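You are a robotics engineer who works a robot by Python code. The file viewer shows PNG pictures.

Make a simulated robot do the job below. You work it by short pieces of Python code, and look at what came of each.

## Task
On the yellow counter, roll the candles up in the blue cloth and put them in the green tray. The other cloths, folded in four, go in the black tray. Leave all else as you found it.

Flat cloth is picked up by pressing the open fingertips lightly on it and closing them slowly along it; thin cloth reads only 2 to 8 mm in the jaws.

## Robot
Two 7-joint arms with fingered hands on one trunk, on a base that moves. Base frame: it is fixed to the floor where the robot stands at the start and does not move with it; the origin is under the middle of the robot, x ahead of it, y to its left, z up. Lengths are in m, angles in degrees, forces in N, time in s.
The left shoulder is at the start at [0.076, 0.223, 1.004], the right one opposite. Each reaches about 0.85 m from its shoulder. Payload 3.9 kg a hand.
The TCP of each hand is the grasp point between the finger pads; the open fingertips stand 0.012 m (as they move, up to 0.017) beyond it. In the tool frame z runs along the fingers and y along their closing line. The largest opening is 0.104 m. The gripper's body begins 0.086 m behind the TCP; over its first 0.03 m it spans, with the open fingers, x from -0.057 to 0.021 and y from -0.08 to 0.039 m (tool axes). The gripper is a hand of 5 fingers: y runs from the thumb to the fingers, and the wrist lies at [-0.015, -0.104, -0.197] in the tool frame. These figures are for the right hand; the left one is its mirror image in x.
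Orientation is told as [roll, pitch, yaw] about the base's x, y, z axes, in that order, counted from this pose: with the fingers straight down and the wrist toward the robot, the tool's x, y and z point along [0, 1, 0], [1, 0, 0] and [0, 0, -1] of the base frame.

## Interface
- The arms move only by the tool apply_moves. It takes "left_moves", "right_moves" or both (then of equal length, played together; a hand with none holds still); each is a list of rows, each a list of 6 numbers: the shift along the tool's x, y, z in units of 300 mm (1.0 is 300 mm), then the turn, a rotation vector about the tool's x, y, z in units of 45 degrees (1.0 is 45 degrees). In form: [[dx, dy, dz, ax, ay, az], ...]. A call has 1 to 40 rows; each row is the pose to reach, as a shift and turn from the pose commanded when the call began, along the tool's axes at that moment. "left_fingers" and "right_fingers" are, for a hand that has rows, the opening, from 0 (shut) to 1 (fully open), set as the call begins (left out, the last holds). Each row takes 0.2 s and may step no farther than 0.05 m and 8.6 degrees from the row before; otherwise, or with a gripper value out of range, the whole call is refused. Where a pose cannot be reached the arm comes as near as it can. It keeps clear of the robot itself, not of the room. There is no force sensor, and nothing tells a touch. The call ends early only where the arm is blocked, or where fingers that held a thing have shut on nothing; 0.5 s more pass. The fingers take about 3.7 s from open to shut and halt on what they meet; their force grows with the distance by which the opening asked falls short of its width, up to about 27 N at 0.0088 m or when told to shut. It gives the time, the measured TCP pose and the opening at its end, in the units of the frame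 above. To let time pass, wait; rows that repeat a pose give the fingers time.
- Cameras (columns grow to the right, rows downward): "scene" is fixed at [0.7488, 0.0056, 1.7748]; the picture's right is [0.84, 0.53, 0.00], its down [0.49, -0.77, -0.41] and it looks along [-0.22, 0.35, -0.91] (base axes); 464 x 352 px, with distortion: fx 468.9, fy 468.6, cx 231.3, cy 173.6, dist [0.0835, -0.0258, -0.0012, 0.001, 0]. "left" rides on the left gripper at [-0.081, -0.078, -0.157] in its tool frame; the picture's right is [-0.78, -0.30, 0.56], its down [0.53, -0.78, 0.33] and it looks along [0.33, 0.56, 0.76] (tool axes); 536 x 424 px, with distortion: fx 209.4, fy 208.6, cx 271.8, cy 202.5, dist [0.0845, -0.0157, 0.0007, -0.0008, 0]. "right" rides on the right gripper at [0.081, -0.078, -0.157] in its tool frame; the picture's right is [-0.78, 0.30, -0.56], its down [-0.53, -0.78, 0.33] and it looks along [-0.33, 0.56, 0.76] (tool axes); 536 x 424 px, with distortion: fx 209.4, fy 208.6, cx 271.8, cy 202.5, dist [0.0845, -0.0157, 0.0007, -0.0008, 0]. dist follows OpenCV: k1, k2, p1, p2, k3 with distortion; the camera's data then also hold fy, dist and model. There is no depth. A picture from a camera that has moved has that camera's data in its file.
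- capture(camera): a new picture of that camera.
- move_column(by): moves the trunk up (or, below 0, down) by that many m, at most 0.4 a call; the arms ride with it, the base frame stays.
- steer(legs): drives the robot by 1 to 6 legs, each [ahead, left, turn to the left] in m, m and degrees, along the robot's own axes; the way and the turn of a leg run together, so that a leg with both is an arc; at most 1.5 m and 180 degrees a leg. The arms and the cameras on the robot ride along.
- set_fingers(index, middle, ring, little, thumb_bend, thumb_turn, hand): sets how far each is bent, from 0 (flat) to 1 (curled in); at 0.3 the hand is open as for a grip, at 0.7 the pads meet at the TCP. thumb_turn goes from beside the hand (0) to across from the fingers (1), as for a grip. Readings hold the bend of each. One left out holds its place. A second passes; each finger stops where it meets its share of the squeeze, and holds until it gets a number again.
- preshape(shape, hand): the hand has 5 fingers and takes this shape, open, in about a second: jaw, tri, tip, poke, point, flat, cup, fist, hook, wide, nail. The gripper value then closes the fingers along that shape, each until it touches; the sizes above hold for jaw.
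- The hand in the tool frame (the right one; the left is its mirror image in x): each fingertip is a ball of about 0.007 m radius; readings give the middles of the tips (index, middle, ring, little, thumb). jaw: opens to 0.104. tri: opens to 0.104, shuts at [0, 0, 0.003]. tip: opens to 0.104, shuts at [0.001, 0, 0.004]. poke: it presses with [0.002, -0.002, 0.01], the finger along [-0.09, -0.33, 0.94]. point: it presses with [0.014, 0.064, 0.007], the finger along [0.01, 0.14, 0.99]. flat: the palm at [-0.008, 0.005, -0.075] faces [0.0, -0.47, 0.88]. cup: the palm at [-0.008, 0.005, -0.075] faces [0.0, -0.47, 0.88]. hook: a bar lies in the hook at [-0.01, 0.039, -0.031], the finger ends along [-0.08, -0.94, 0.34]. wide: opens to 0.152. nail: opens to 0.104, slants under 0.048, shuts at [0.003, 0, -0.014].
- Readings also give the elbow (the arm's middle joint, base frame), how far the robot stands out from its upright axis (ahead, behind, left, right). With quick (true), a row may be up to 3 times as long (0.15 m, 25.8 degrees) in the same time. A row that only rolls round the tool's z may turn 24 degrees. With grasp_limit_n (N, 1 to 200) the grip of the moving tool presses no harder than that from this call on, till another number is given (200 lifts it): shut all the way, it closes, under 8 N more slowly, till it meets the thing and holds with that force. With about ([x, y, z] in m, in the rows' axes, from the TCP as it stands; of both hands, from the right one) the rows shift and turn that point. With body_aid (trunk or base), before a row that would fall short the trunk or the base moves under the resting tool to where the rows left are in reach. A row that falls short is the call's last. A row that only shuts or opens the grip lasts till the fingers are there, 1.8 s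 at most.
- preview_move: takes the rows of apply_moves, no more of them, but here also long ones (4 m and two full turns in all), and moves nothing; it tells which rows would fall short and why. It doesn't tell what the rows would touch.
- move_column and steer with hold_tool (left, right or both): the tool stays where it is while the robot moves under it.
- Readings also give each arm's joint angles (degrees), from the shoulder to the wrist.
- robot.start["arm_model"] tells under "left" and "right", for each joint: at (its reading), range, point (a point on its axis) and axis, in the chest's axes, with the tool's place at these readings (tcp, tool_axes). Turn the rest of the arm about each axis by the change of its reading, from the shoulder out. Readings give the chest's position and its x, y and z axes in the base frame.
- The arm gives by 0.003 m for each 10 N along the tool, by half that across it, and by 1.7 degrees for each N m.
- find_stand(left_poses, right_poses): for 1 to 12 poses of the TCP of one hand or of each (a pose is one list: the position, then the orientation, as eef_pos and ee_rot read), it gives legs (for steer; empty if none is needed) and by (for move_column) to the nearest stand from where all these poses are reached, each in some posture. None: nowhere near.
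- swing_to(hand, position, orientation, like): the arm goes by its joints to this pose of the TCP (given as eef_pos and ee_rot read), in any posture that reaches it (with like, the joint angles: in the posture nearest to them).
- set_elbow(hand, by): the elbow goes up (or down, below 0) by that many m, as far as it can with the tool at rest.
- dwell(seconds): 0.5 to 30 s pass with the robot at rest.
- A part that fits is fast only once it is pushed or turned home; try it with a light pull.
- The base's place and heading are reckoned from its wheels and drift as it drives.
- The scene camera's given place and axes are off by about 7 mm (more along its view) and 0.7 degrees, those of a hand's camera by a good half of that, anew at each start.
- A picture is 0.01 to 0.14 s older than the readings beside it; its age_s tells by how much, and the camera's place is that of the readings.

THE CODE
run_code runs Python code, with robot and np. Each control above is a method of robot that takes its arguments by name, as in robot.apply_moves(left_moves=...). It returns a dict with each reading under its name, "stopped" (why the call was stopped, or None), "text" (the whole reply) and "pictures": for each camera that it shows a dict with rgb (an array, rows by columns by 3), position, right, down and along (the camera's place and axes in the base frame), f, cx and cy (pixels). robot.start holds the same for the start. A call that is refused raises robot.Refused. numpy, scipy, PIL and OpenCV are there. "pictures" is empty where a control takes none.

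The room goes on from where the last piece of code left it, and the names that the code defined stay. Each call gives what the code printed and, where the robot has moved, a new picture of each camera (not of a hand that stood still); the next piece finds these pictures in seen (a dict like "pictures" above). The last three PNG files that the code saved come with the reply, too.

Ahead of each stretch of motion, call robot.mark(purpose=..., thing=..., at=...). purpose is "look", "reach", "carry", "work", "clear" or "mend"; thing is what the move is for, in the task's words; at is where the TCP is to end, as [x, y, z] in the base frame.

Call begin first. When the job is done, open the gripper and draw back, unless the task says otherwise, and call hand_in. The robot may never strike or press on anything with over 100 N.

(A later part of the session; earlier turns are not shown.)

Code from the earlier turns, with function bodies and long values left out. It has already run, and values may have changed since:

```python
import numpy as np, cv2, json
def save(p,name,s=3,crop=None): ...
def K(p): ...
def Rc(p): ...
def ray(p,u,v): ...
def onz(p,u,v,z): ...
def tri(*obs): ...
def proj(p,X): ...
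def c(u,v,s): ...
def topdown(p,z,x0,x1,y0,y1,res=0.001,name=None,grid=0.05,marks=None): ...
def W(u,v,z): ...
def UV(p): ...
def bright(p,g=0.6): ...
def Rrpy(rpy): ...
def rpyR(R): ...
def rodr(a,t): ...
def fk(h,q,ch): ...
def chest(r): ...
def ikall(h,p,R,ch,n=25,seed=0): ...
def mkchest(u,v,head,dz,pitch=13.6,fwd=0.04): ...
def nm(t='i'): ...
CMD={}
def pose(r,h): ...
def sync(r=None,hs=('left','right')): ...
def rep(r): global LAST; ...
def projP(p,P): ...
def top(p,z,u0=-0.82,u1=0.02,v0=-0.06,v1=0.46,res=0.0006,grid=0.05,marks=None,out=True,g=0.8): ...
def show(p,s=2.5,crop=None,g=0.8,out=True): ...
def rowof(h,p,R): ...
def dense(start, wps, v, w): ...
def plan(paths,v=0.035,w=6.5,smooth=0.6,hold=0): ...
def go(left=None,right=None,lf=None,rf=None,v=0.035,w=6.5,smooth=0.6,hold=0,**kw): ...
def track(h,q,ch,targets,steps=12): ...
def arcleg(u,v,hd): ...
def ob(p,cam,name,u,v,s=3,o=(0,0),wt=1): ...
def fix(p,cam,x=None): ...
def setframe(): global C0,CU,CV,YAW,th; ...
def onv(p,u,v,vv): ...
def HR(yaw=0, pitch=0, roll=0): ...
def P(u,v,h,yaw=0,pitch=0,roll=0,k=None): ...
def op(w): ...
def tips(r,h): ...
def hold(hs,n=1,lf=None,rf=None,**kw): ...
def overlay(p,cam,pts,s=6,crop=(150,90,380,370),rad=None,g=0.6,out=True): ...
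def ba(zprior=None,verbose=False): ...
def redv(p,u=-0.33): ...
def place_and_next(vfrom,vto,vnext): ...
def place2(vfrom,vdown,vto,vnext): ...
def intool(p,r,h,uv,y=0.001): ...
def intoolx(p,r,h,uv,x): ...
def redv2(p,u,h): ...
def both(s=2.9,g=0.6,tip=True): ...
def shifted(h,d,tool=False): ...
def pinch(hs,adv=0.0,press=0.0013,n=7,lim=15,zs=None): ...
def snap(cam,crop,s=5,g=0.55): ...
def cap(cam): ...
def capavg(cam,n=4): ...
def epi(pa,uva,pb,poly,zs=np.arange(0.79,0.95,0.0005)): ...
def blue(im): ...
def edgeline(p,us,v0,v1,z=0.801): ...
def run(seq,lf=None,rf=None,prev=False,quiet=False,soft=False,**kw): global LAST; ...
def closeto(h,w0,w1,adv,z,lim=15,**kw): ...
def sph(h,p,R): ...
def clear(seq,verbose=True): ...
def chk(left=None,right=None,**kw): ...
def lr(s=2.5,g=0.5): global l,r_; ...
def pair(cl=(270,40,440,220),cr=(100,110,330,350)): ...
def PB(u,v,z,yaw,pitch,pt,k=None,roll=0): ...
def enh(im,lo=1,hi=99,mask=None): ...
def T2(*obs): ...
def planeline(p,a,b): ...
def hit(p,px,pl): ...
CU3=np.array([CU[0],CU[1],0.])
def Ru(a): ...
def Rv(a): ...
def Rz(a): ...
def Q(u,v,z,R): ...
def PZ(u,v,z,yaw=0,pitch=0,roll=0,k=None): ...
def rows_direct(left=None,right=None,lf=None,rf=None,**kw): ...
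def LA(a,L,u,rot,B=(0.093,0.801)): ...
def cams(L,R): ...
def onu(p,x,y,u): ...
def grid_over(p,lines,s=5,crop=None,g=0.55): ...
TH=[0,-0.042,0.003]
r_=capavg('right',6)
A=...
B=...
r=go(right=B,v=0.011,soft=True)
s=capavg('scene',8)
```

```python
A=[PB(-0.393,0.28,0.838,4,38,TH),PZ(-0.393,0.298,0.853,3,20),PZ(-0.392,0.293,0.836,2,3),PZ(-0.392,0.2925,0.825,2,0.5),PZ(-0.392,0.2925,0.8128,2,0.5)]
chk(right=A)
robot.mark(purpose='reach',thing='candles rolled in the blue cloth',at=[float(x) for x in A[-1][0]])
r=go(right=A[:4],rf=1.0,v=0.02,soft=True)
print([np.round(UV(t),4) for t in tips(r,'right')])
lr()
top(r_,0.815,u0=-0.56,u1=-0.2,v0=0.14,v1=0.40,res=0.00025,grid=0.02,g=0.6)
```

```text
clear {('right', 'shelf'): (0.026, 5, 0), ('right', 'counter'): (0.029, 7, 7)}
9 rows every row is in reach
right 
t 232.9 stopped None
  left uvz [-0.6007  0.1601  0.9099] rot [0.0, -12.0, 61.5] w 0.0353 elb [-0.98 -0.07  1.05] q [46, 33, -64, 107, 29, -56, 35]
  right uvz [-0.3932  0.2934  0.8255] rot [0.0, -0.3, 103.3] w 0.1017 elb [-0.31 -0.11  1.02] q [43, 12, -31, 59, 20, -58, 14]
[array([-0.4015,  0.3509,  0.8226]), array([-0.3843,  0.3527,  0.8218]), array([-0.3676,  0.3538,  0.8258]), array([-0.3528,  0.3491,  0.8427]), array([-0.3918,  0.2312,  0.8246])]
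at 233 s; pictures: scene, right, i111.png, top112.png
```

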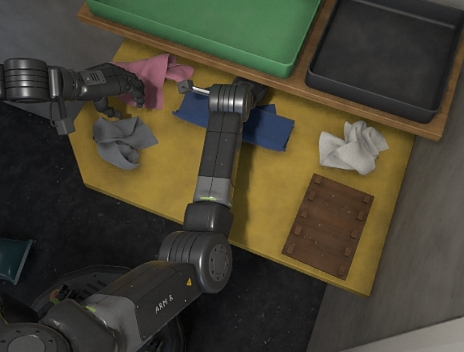

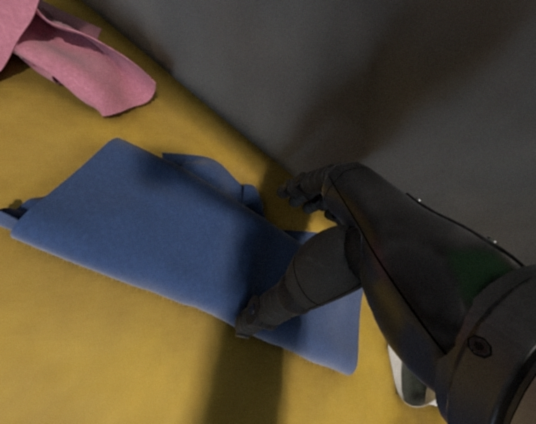

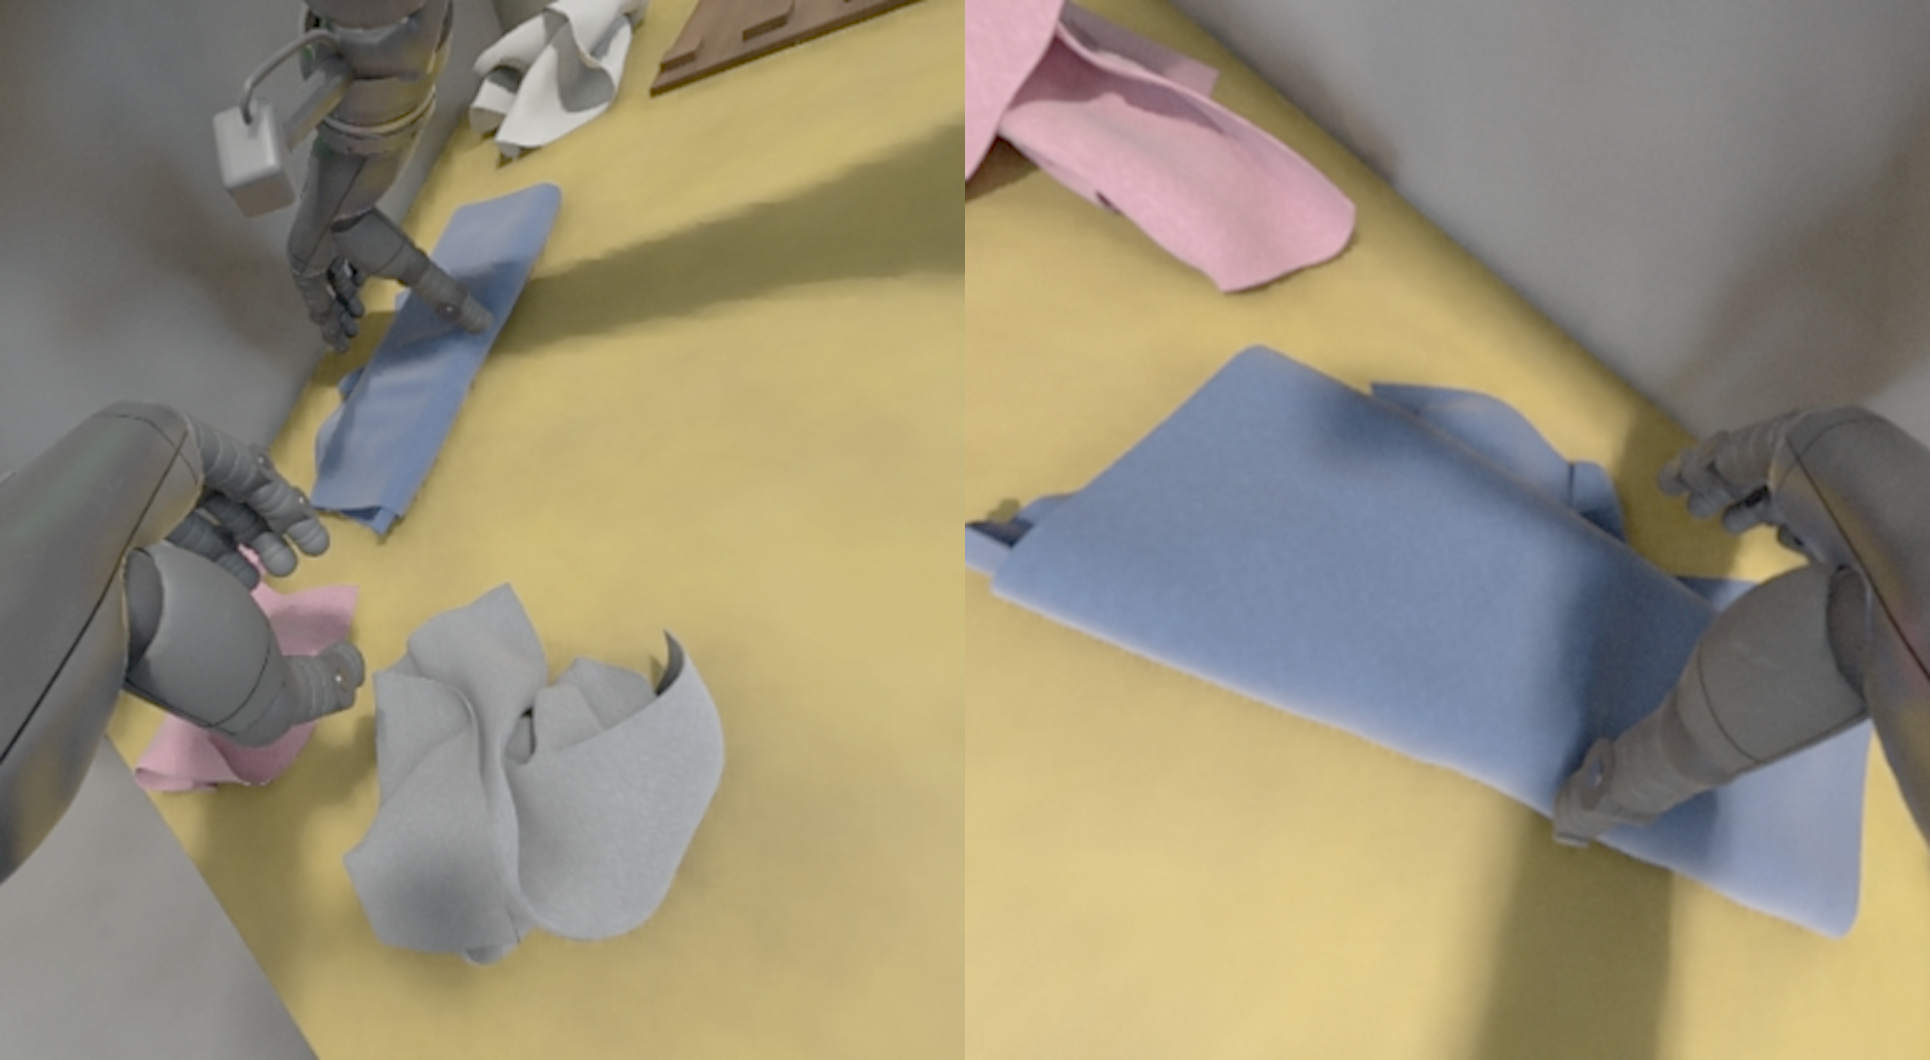

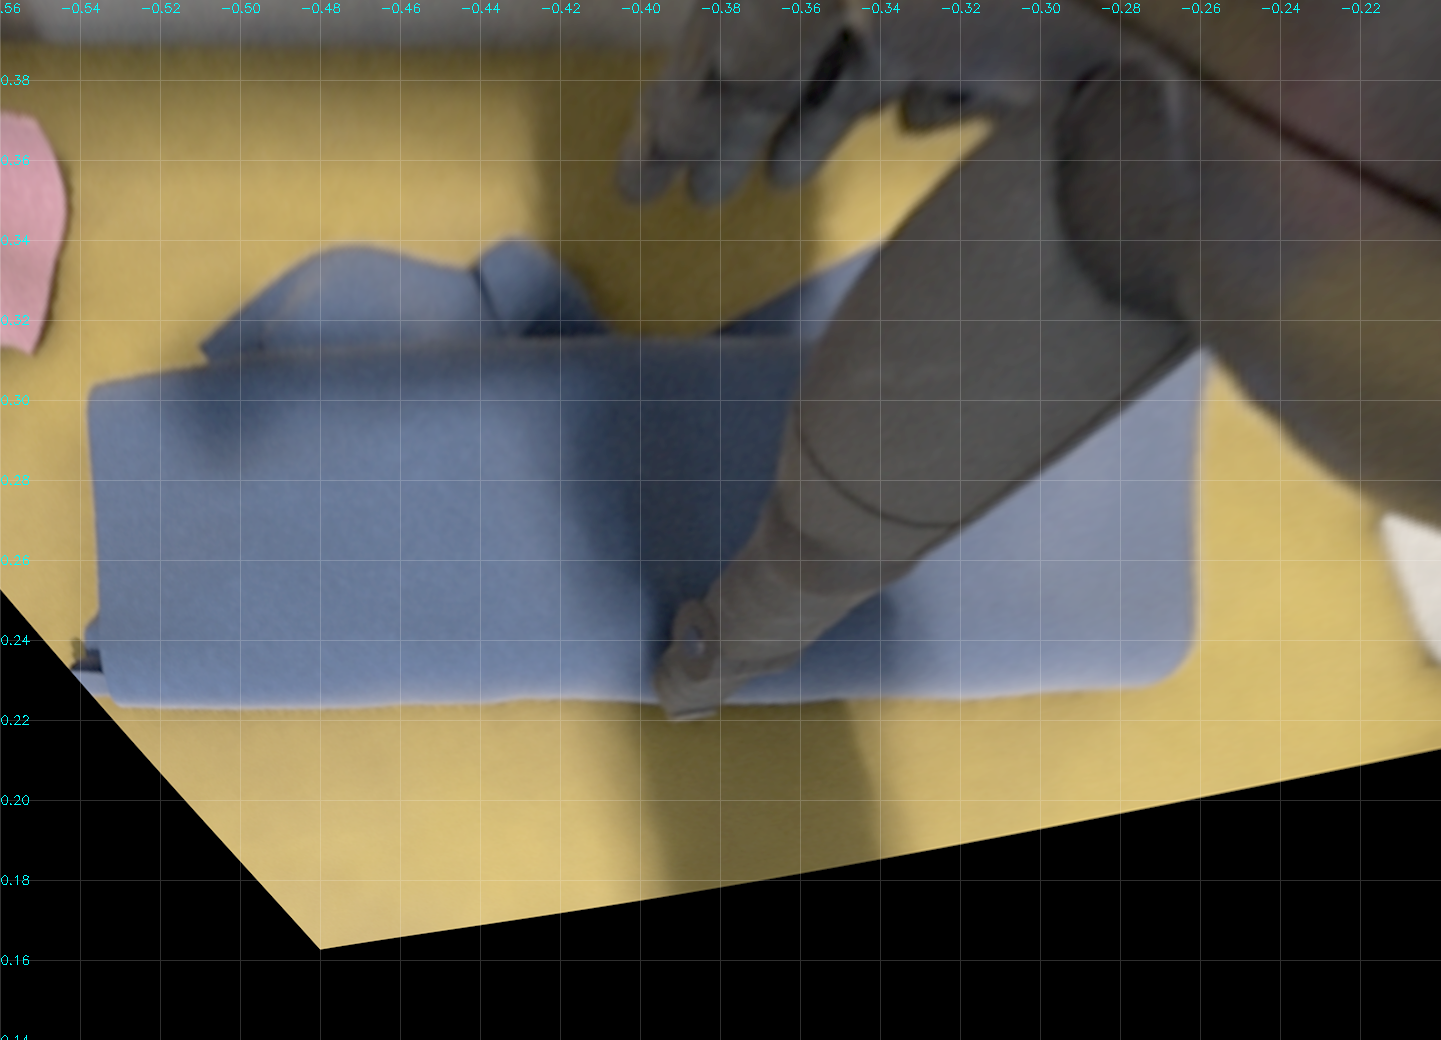

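```python
A=[PZ(-0.392,0.2935,0.832,1.5,0.5),PZ(-0.392,0.292,0.838,1.5,0.5),PZ(-0.392,0.28,0.839,1.5,0.5),PZ(-0.392,0.2705,0.834,1.5,0.5),PZ(-0.392,0.2695,0.824,1.5,0.5),PZ(-0.392,0.2695,0.8122,1.5,0.5)]
r=run({'right':A},soft=True)
print([np.round(UV(t),4) for t in tips(r,'right')])
lr()
```

```text
t 234.6 stopped None
  left uvz [-0.6005  0.1607  0.9098] rot [0.0, -12.0, 61.5] w 0.0353 elb [-0.98 -0.07  1.05] q [46, 33, -64, 107, 29, -56, 35]
  right uvz [-0.393   0.2706  0.8116] rot [0.0, -0.6, 103.2] w 0.0995 elb [-0.3  -0.13  1.  ] q [39, 14, -32, 66, 20, -58, 17]
[array([-0.4011,  0.3281,  0.809 ]), array([-0.3839,  0.3299,  0.8082]), array([-0.3673,  0.3309,  0.8122]), array([-0.3524,  0.3261,  0.8291]), array([-0.3913,  0.2118,  0.8085])]
at 235 s; pictures: scene, right, i113.png
```

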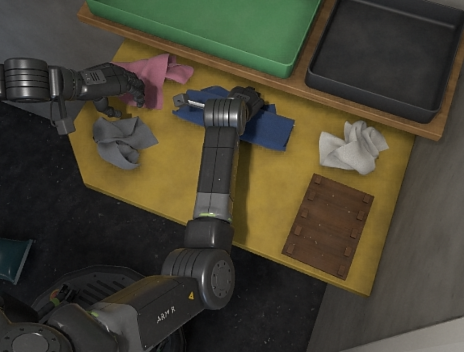

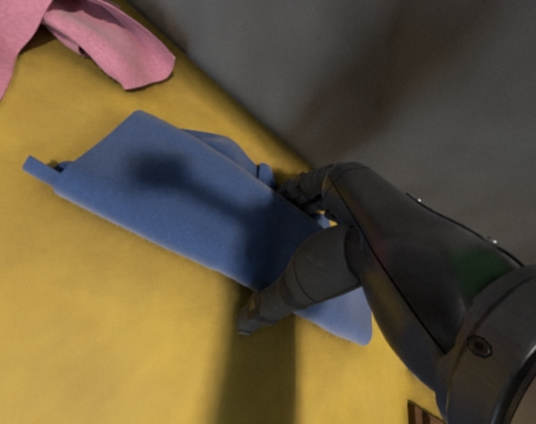

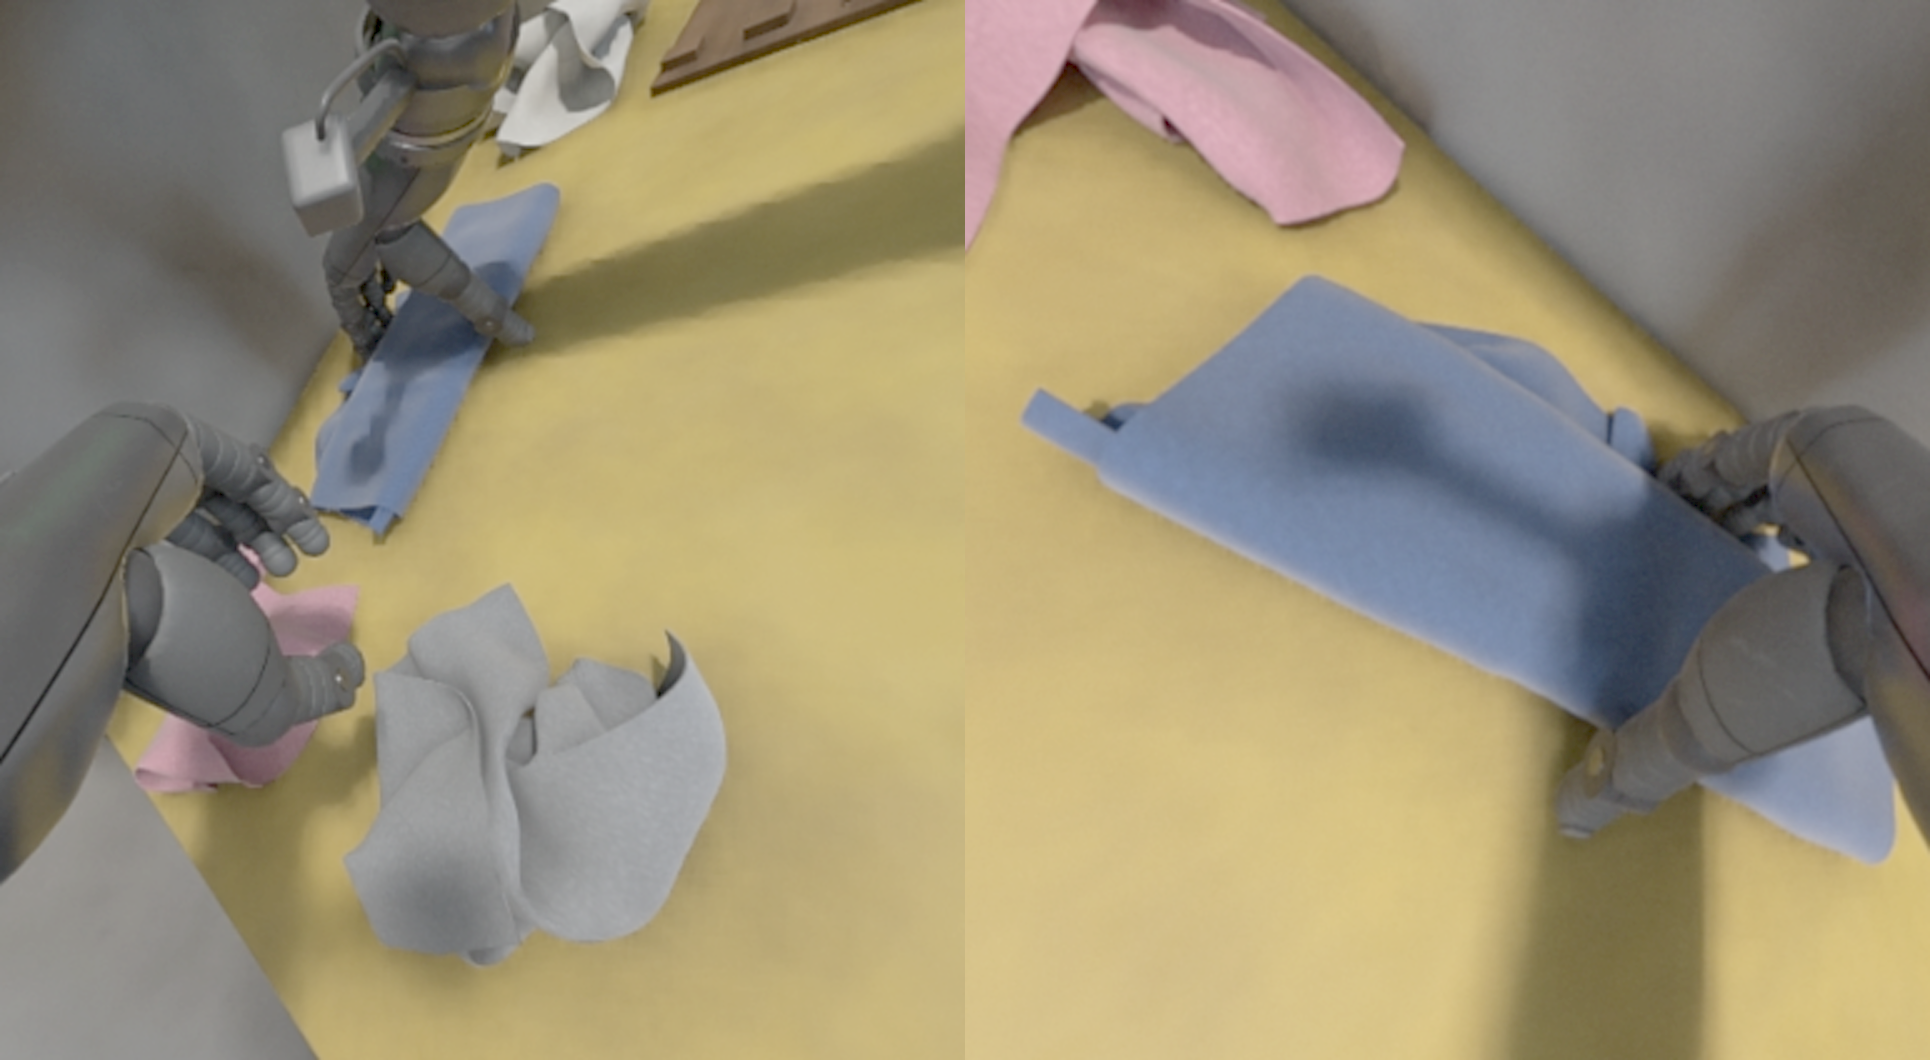

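```python
robot.mark(purpose='reach',thing='candles rolled in the blue cloth',at=[float(x) for x in CMD['right'][0]])
r=run({'right':[PZ(-0.392,0.2695,0.8126,1.5,0.5)]*3},rf=0.0,grasp_limit_n=14,soft=True)
print([np.round(UV(t),4) for t in tips(r,'right')])
s=capavg('scene',4); show(s,9,crop=(160,60,320,170),g=0.6)
lr()
```

```text
t 238.4 stopped None
  left uvz [-0.6006  0.1605  0.9098] rot [0.0, -12.0, 61.5] w 0.0353 elb [-0.98 -0.07  1.05] q [46, 33, -64, 107, 29, -56, 35]
  right uvz [-0.3931  0.2706  0.8121] rot [0.0, -0.6, 103.2] w 0.0812 elb [-0.3  -0.13  1.  ] q [39, 14, -32, 66, 20, -58, 17]
[array([-0.4   ,  0.3095,  0.809 ]), array([-0.3831,  0.3088,  0.8085]), array([-0.3654,  0.3082,  0.8119]), array([-0.3526,  0.3061,  0.8241]), array([-0.3921,  0.2122,  0.8106])]
at 244 s; pictures: scene, right, im114.png, i115.png
```

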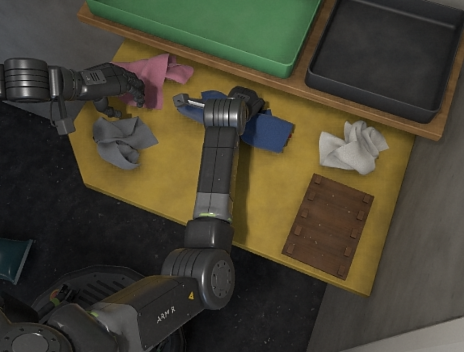

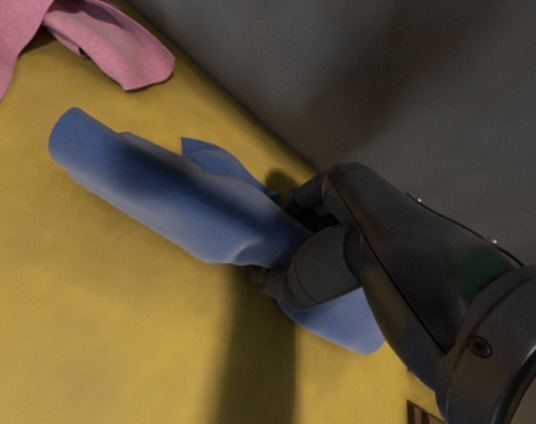

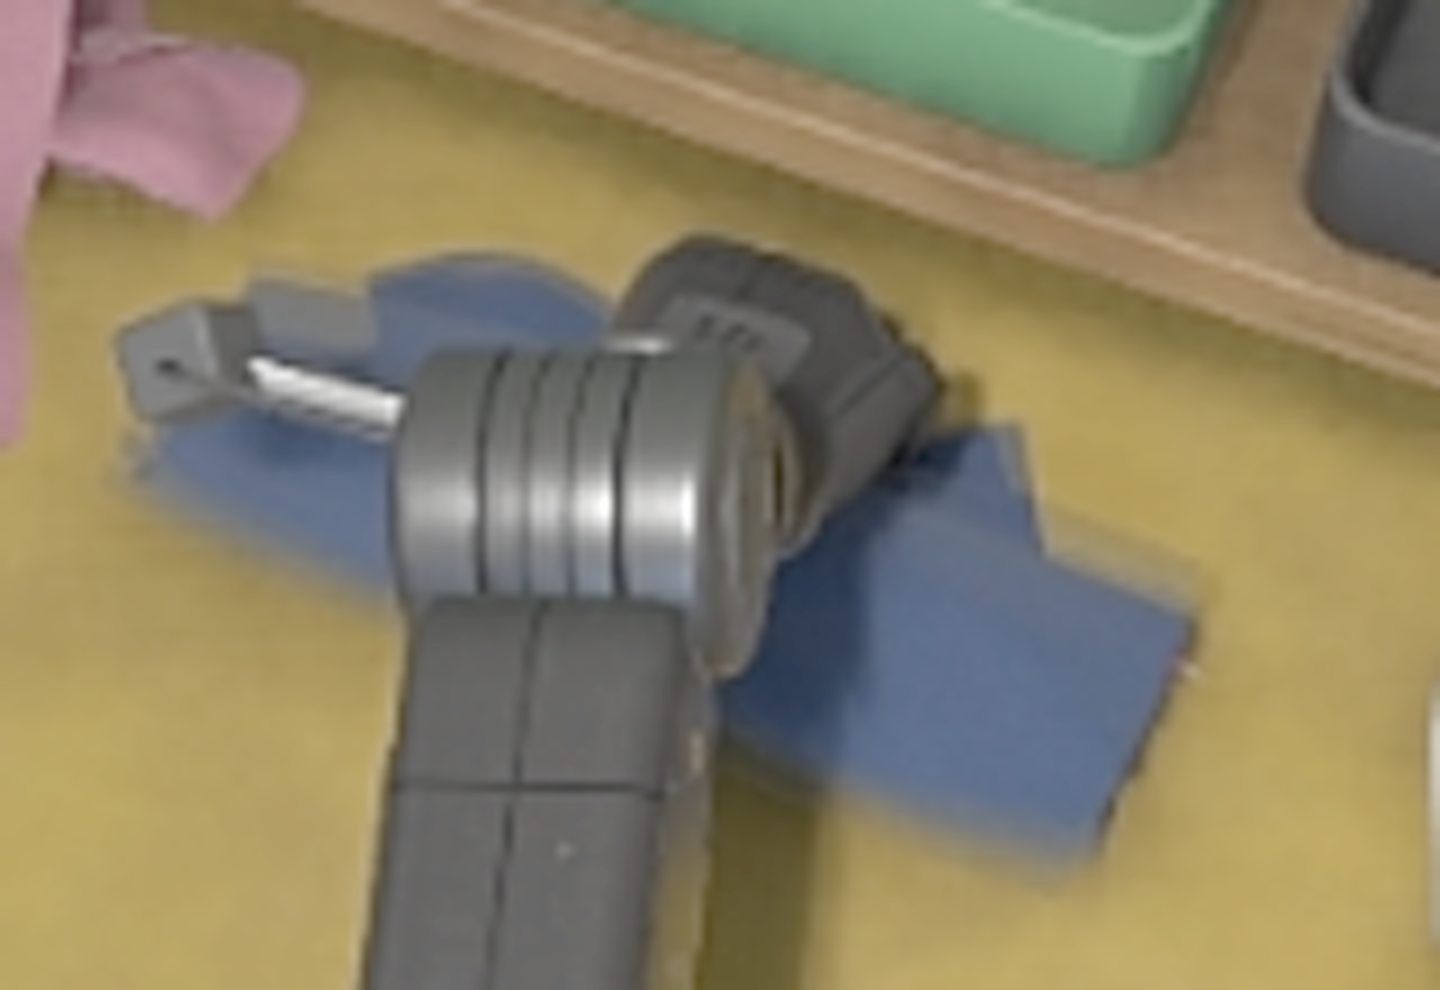

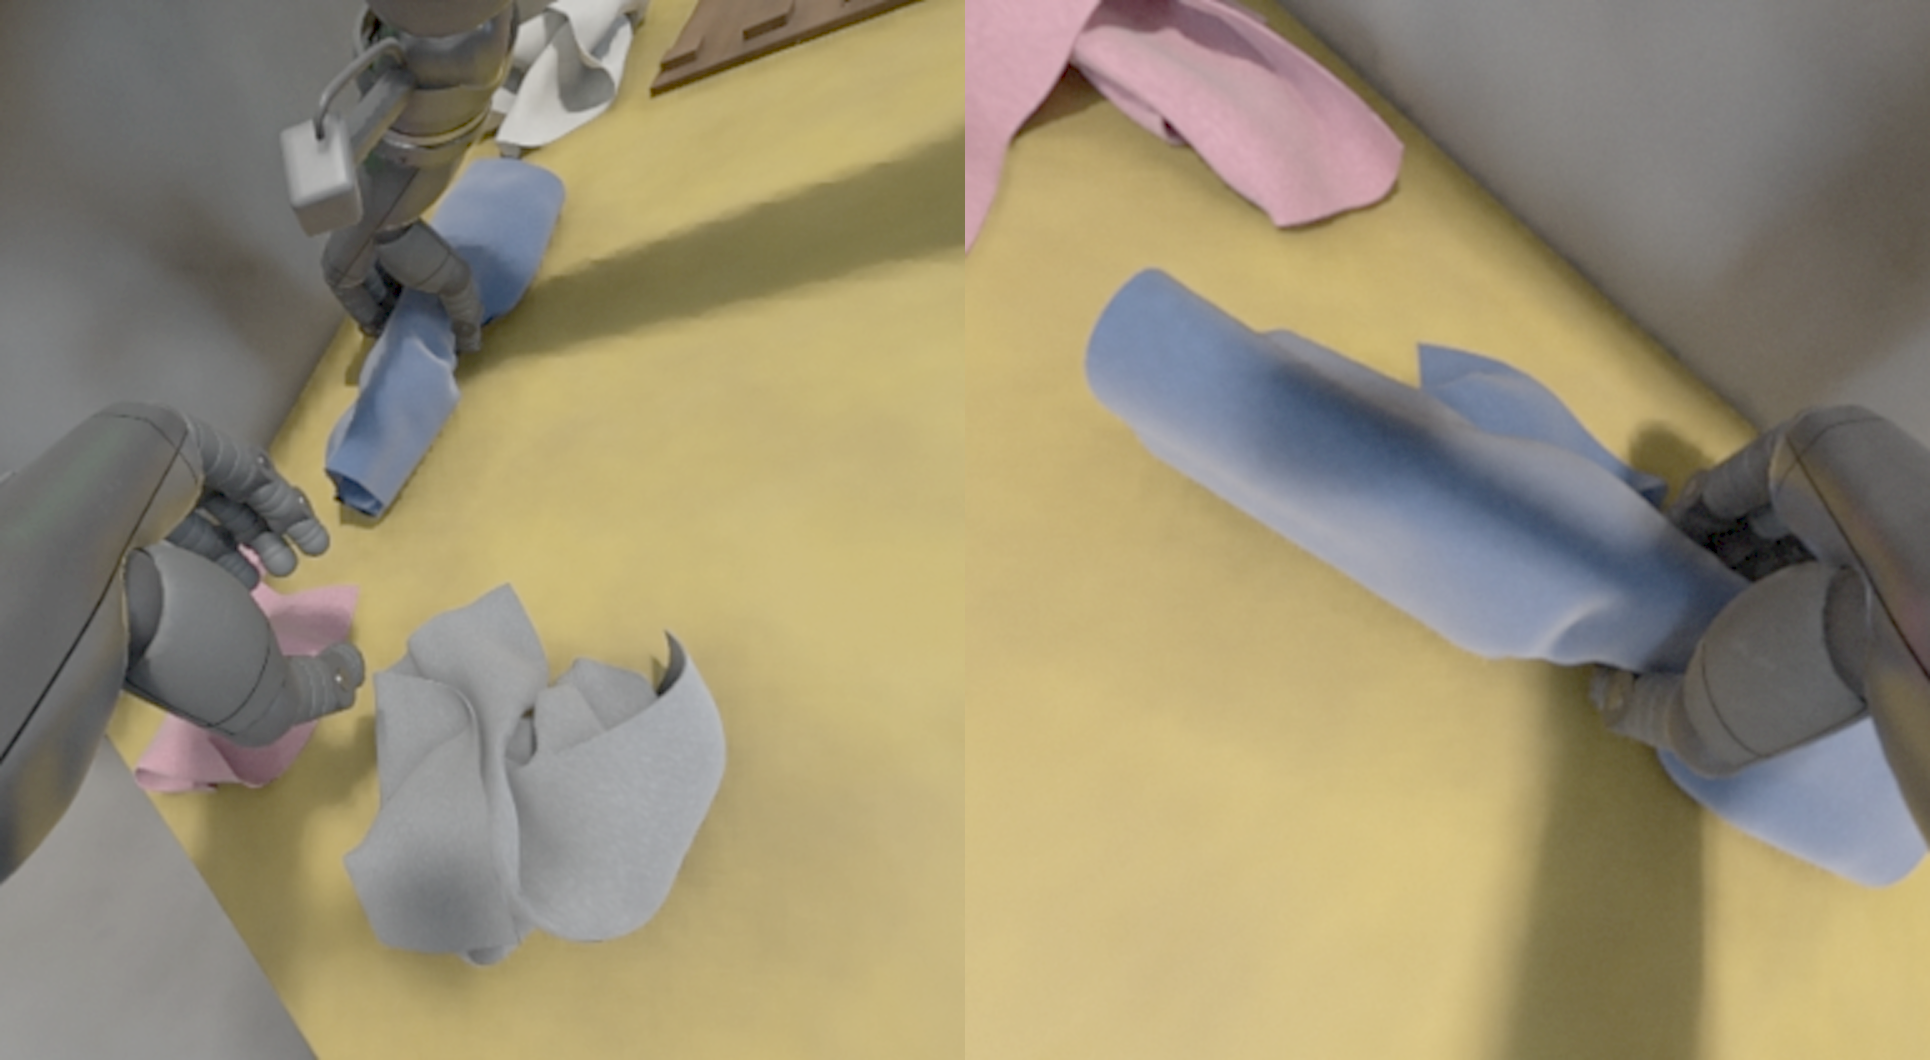

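```python
x=robot.capture(camera='scene')
print({k:v for k,v in x.items() if k not in('pictures','text')}.keys())
print(x['text'][:1500])
s=capavg('scene',6); show(s,12,crop=(170,80,310,170),g=0.6)
l=capavg('left',6); show(l,8,crop=(270,40,440,240),g=0.5)
```

```text
dict_keys(['stopped', 'taken'])
taken
at 256 s; pictures: im116.png, im117.png
```

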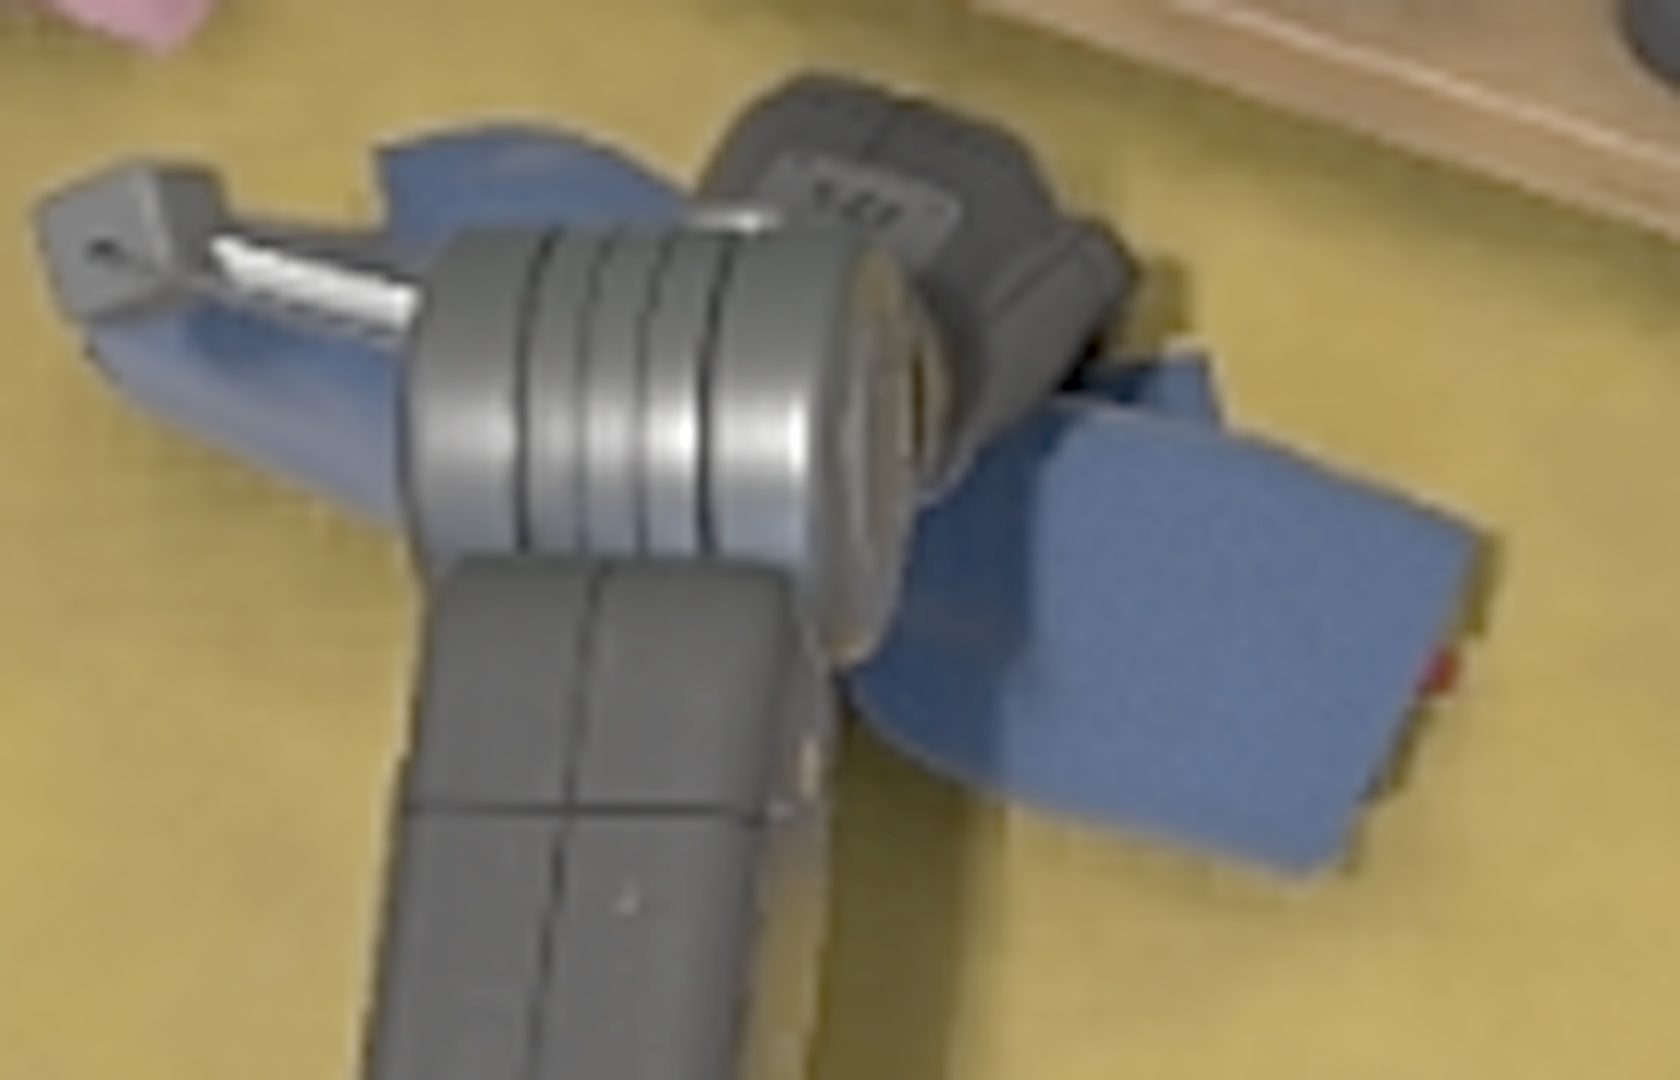

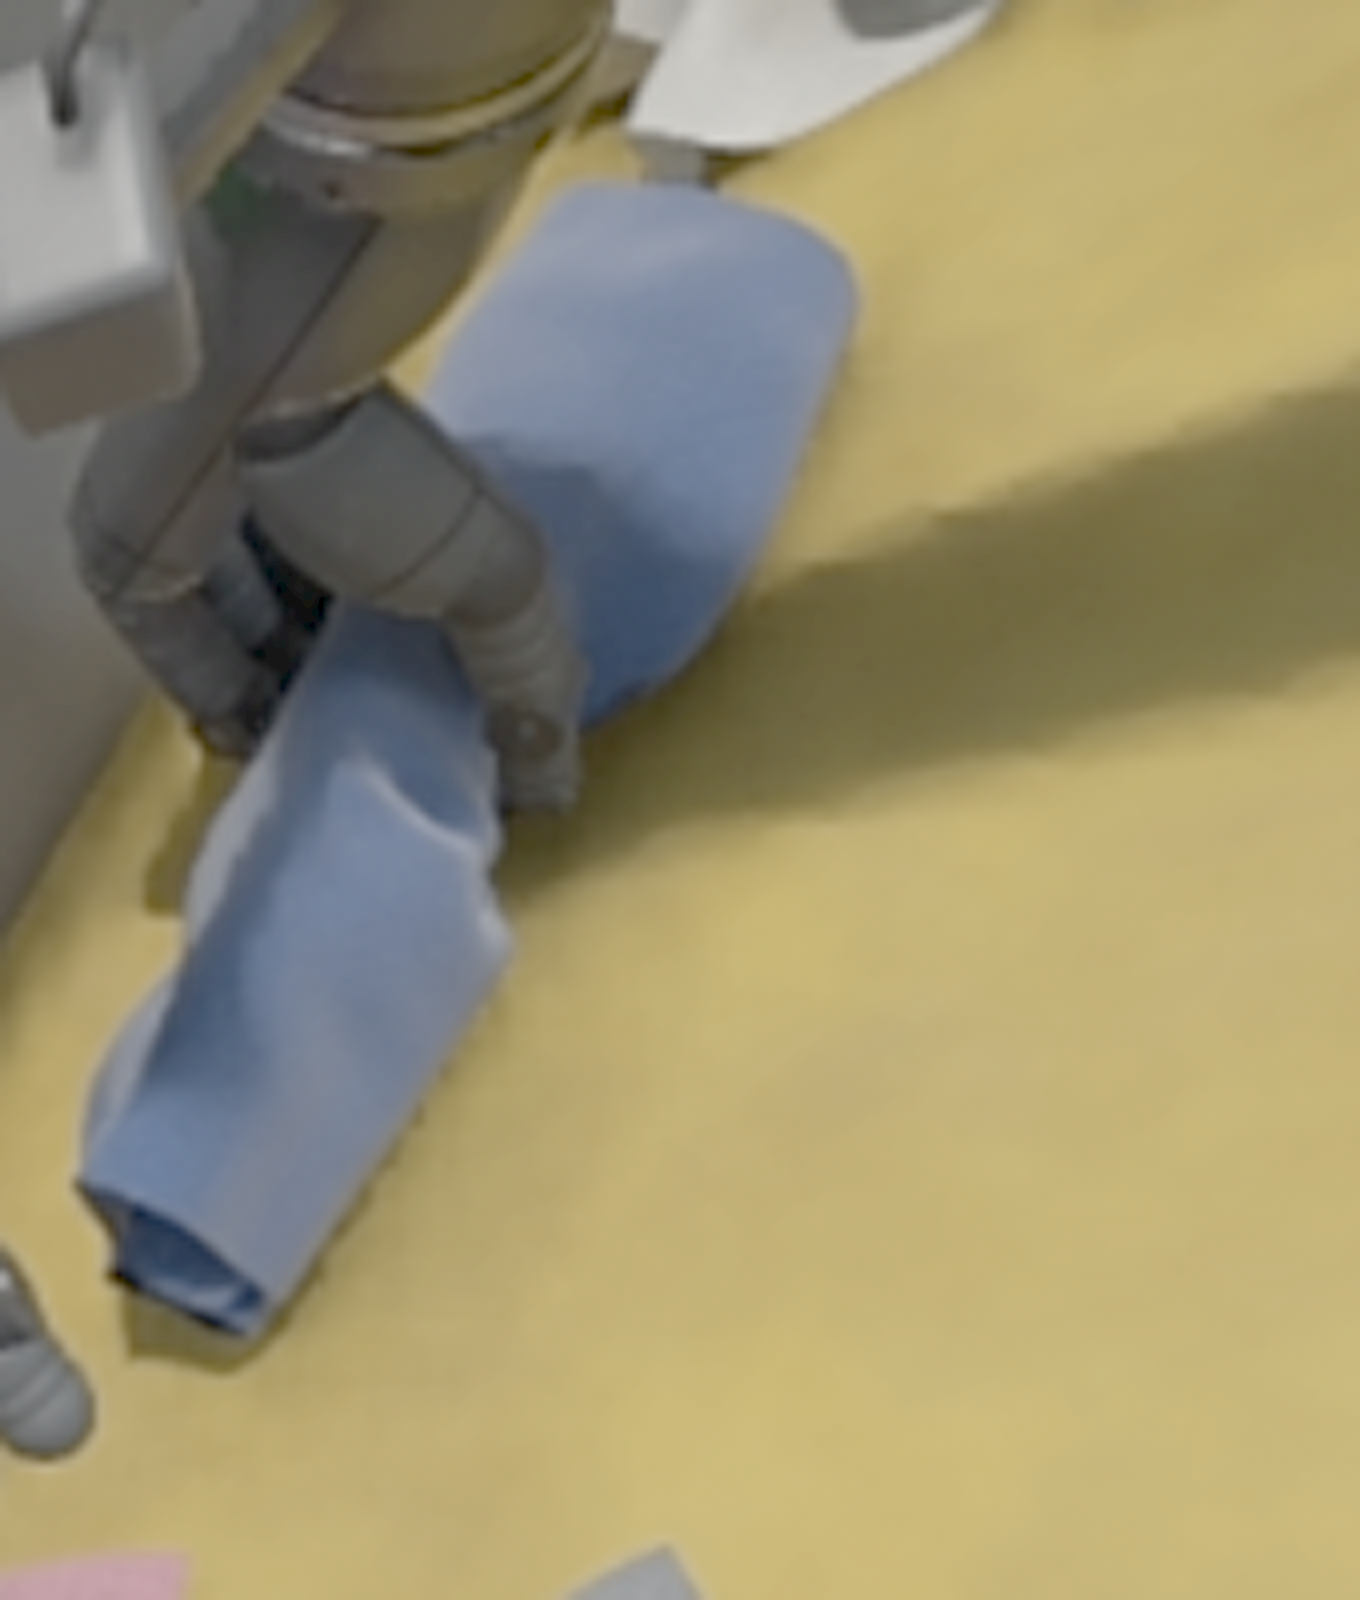

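```python
R0=CMD['right'][1].copy()
print(np.round(UV(W(0,0,0)+Rv(-4)@CU3),3))
A=[Q(-0.392,0.2695,0.822,Rv(-1)@R0),Q(-0.392,0.262,0.84,Rv(-3)@R0),Q(-0.392,0.24,0.852,Rv(-4)@Ru(3)@R0)]
robot.mark(purpose='carry',thing='candles rolled in the blue cloth',at=[float(x) for x in W(-0.455,0.29,1.148)])
r=go(right=A,v=0.009,soft=True)
print([np.round(UV(t),4) for t in tips(r,'right')])
s=cap('scene'); show(s,10,crop=(160,70,320,180),g=0.6)
lr()
```

```text
[0.998 0.    0.07 ]
t 258.5 stopped None
  left uvz [-0.6004  0.1607  0.9097] rot [0.0, -12.0, 61.5] w 0.0353 elb [-0.98 -0.07  1.05] q [46, 33, -64, 107, 29, -56, 35]
  right uvz [-0.3932  0.2419  0.8515] rot [-4.1, -3.2, 103.0] w 0.0195 elb [-0.28 -0.15  0.99] q [35, 18, -32, 82, 14, -67, 22]
[array([-0.3989,  0.2538,  0.8476]), array([-0.3821,  0.2501,  0.8473]), array([-0.3649,  0.2593,  0.8548]), array([-0.3535,  0.2764,  0.8679]), array([-0.3935,  0.215 ,  0.847 ])]
at 259 s; pictures: scene, right, im118.png, i119.png
```

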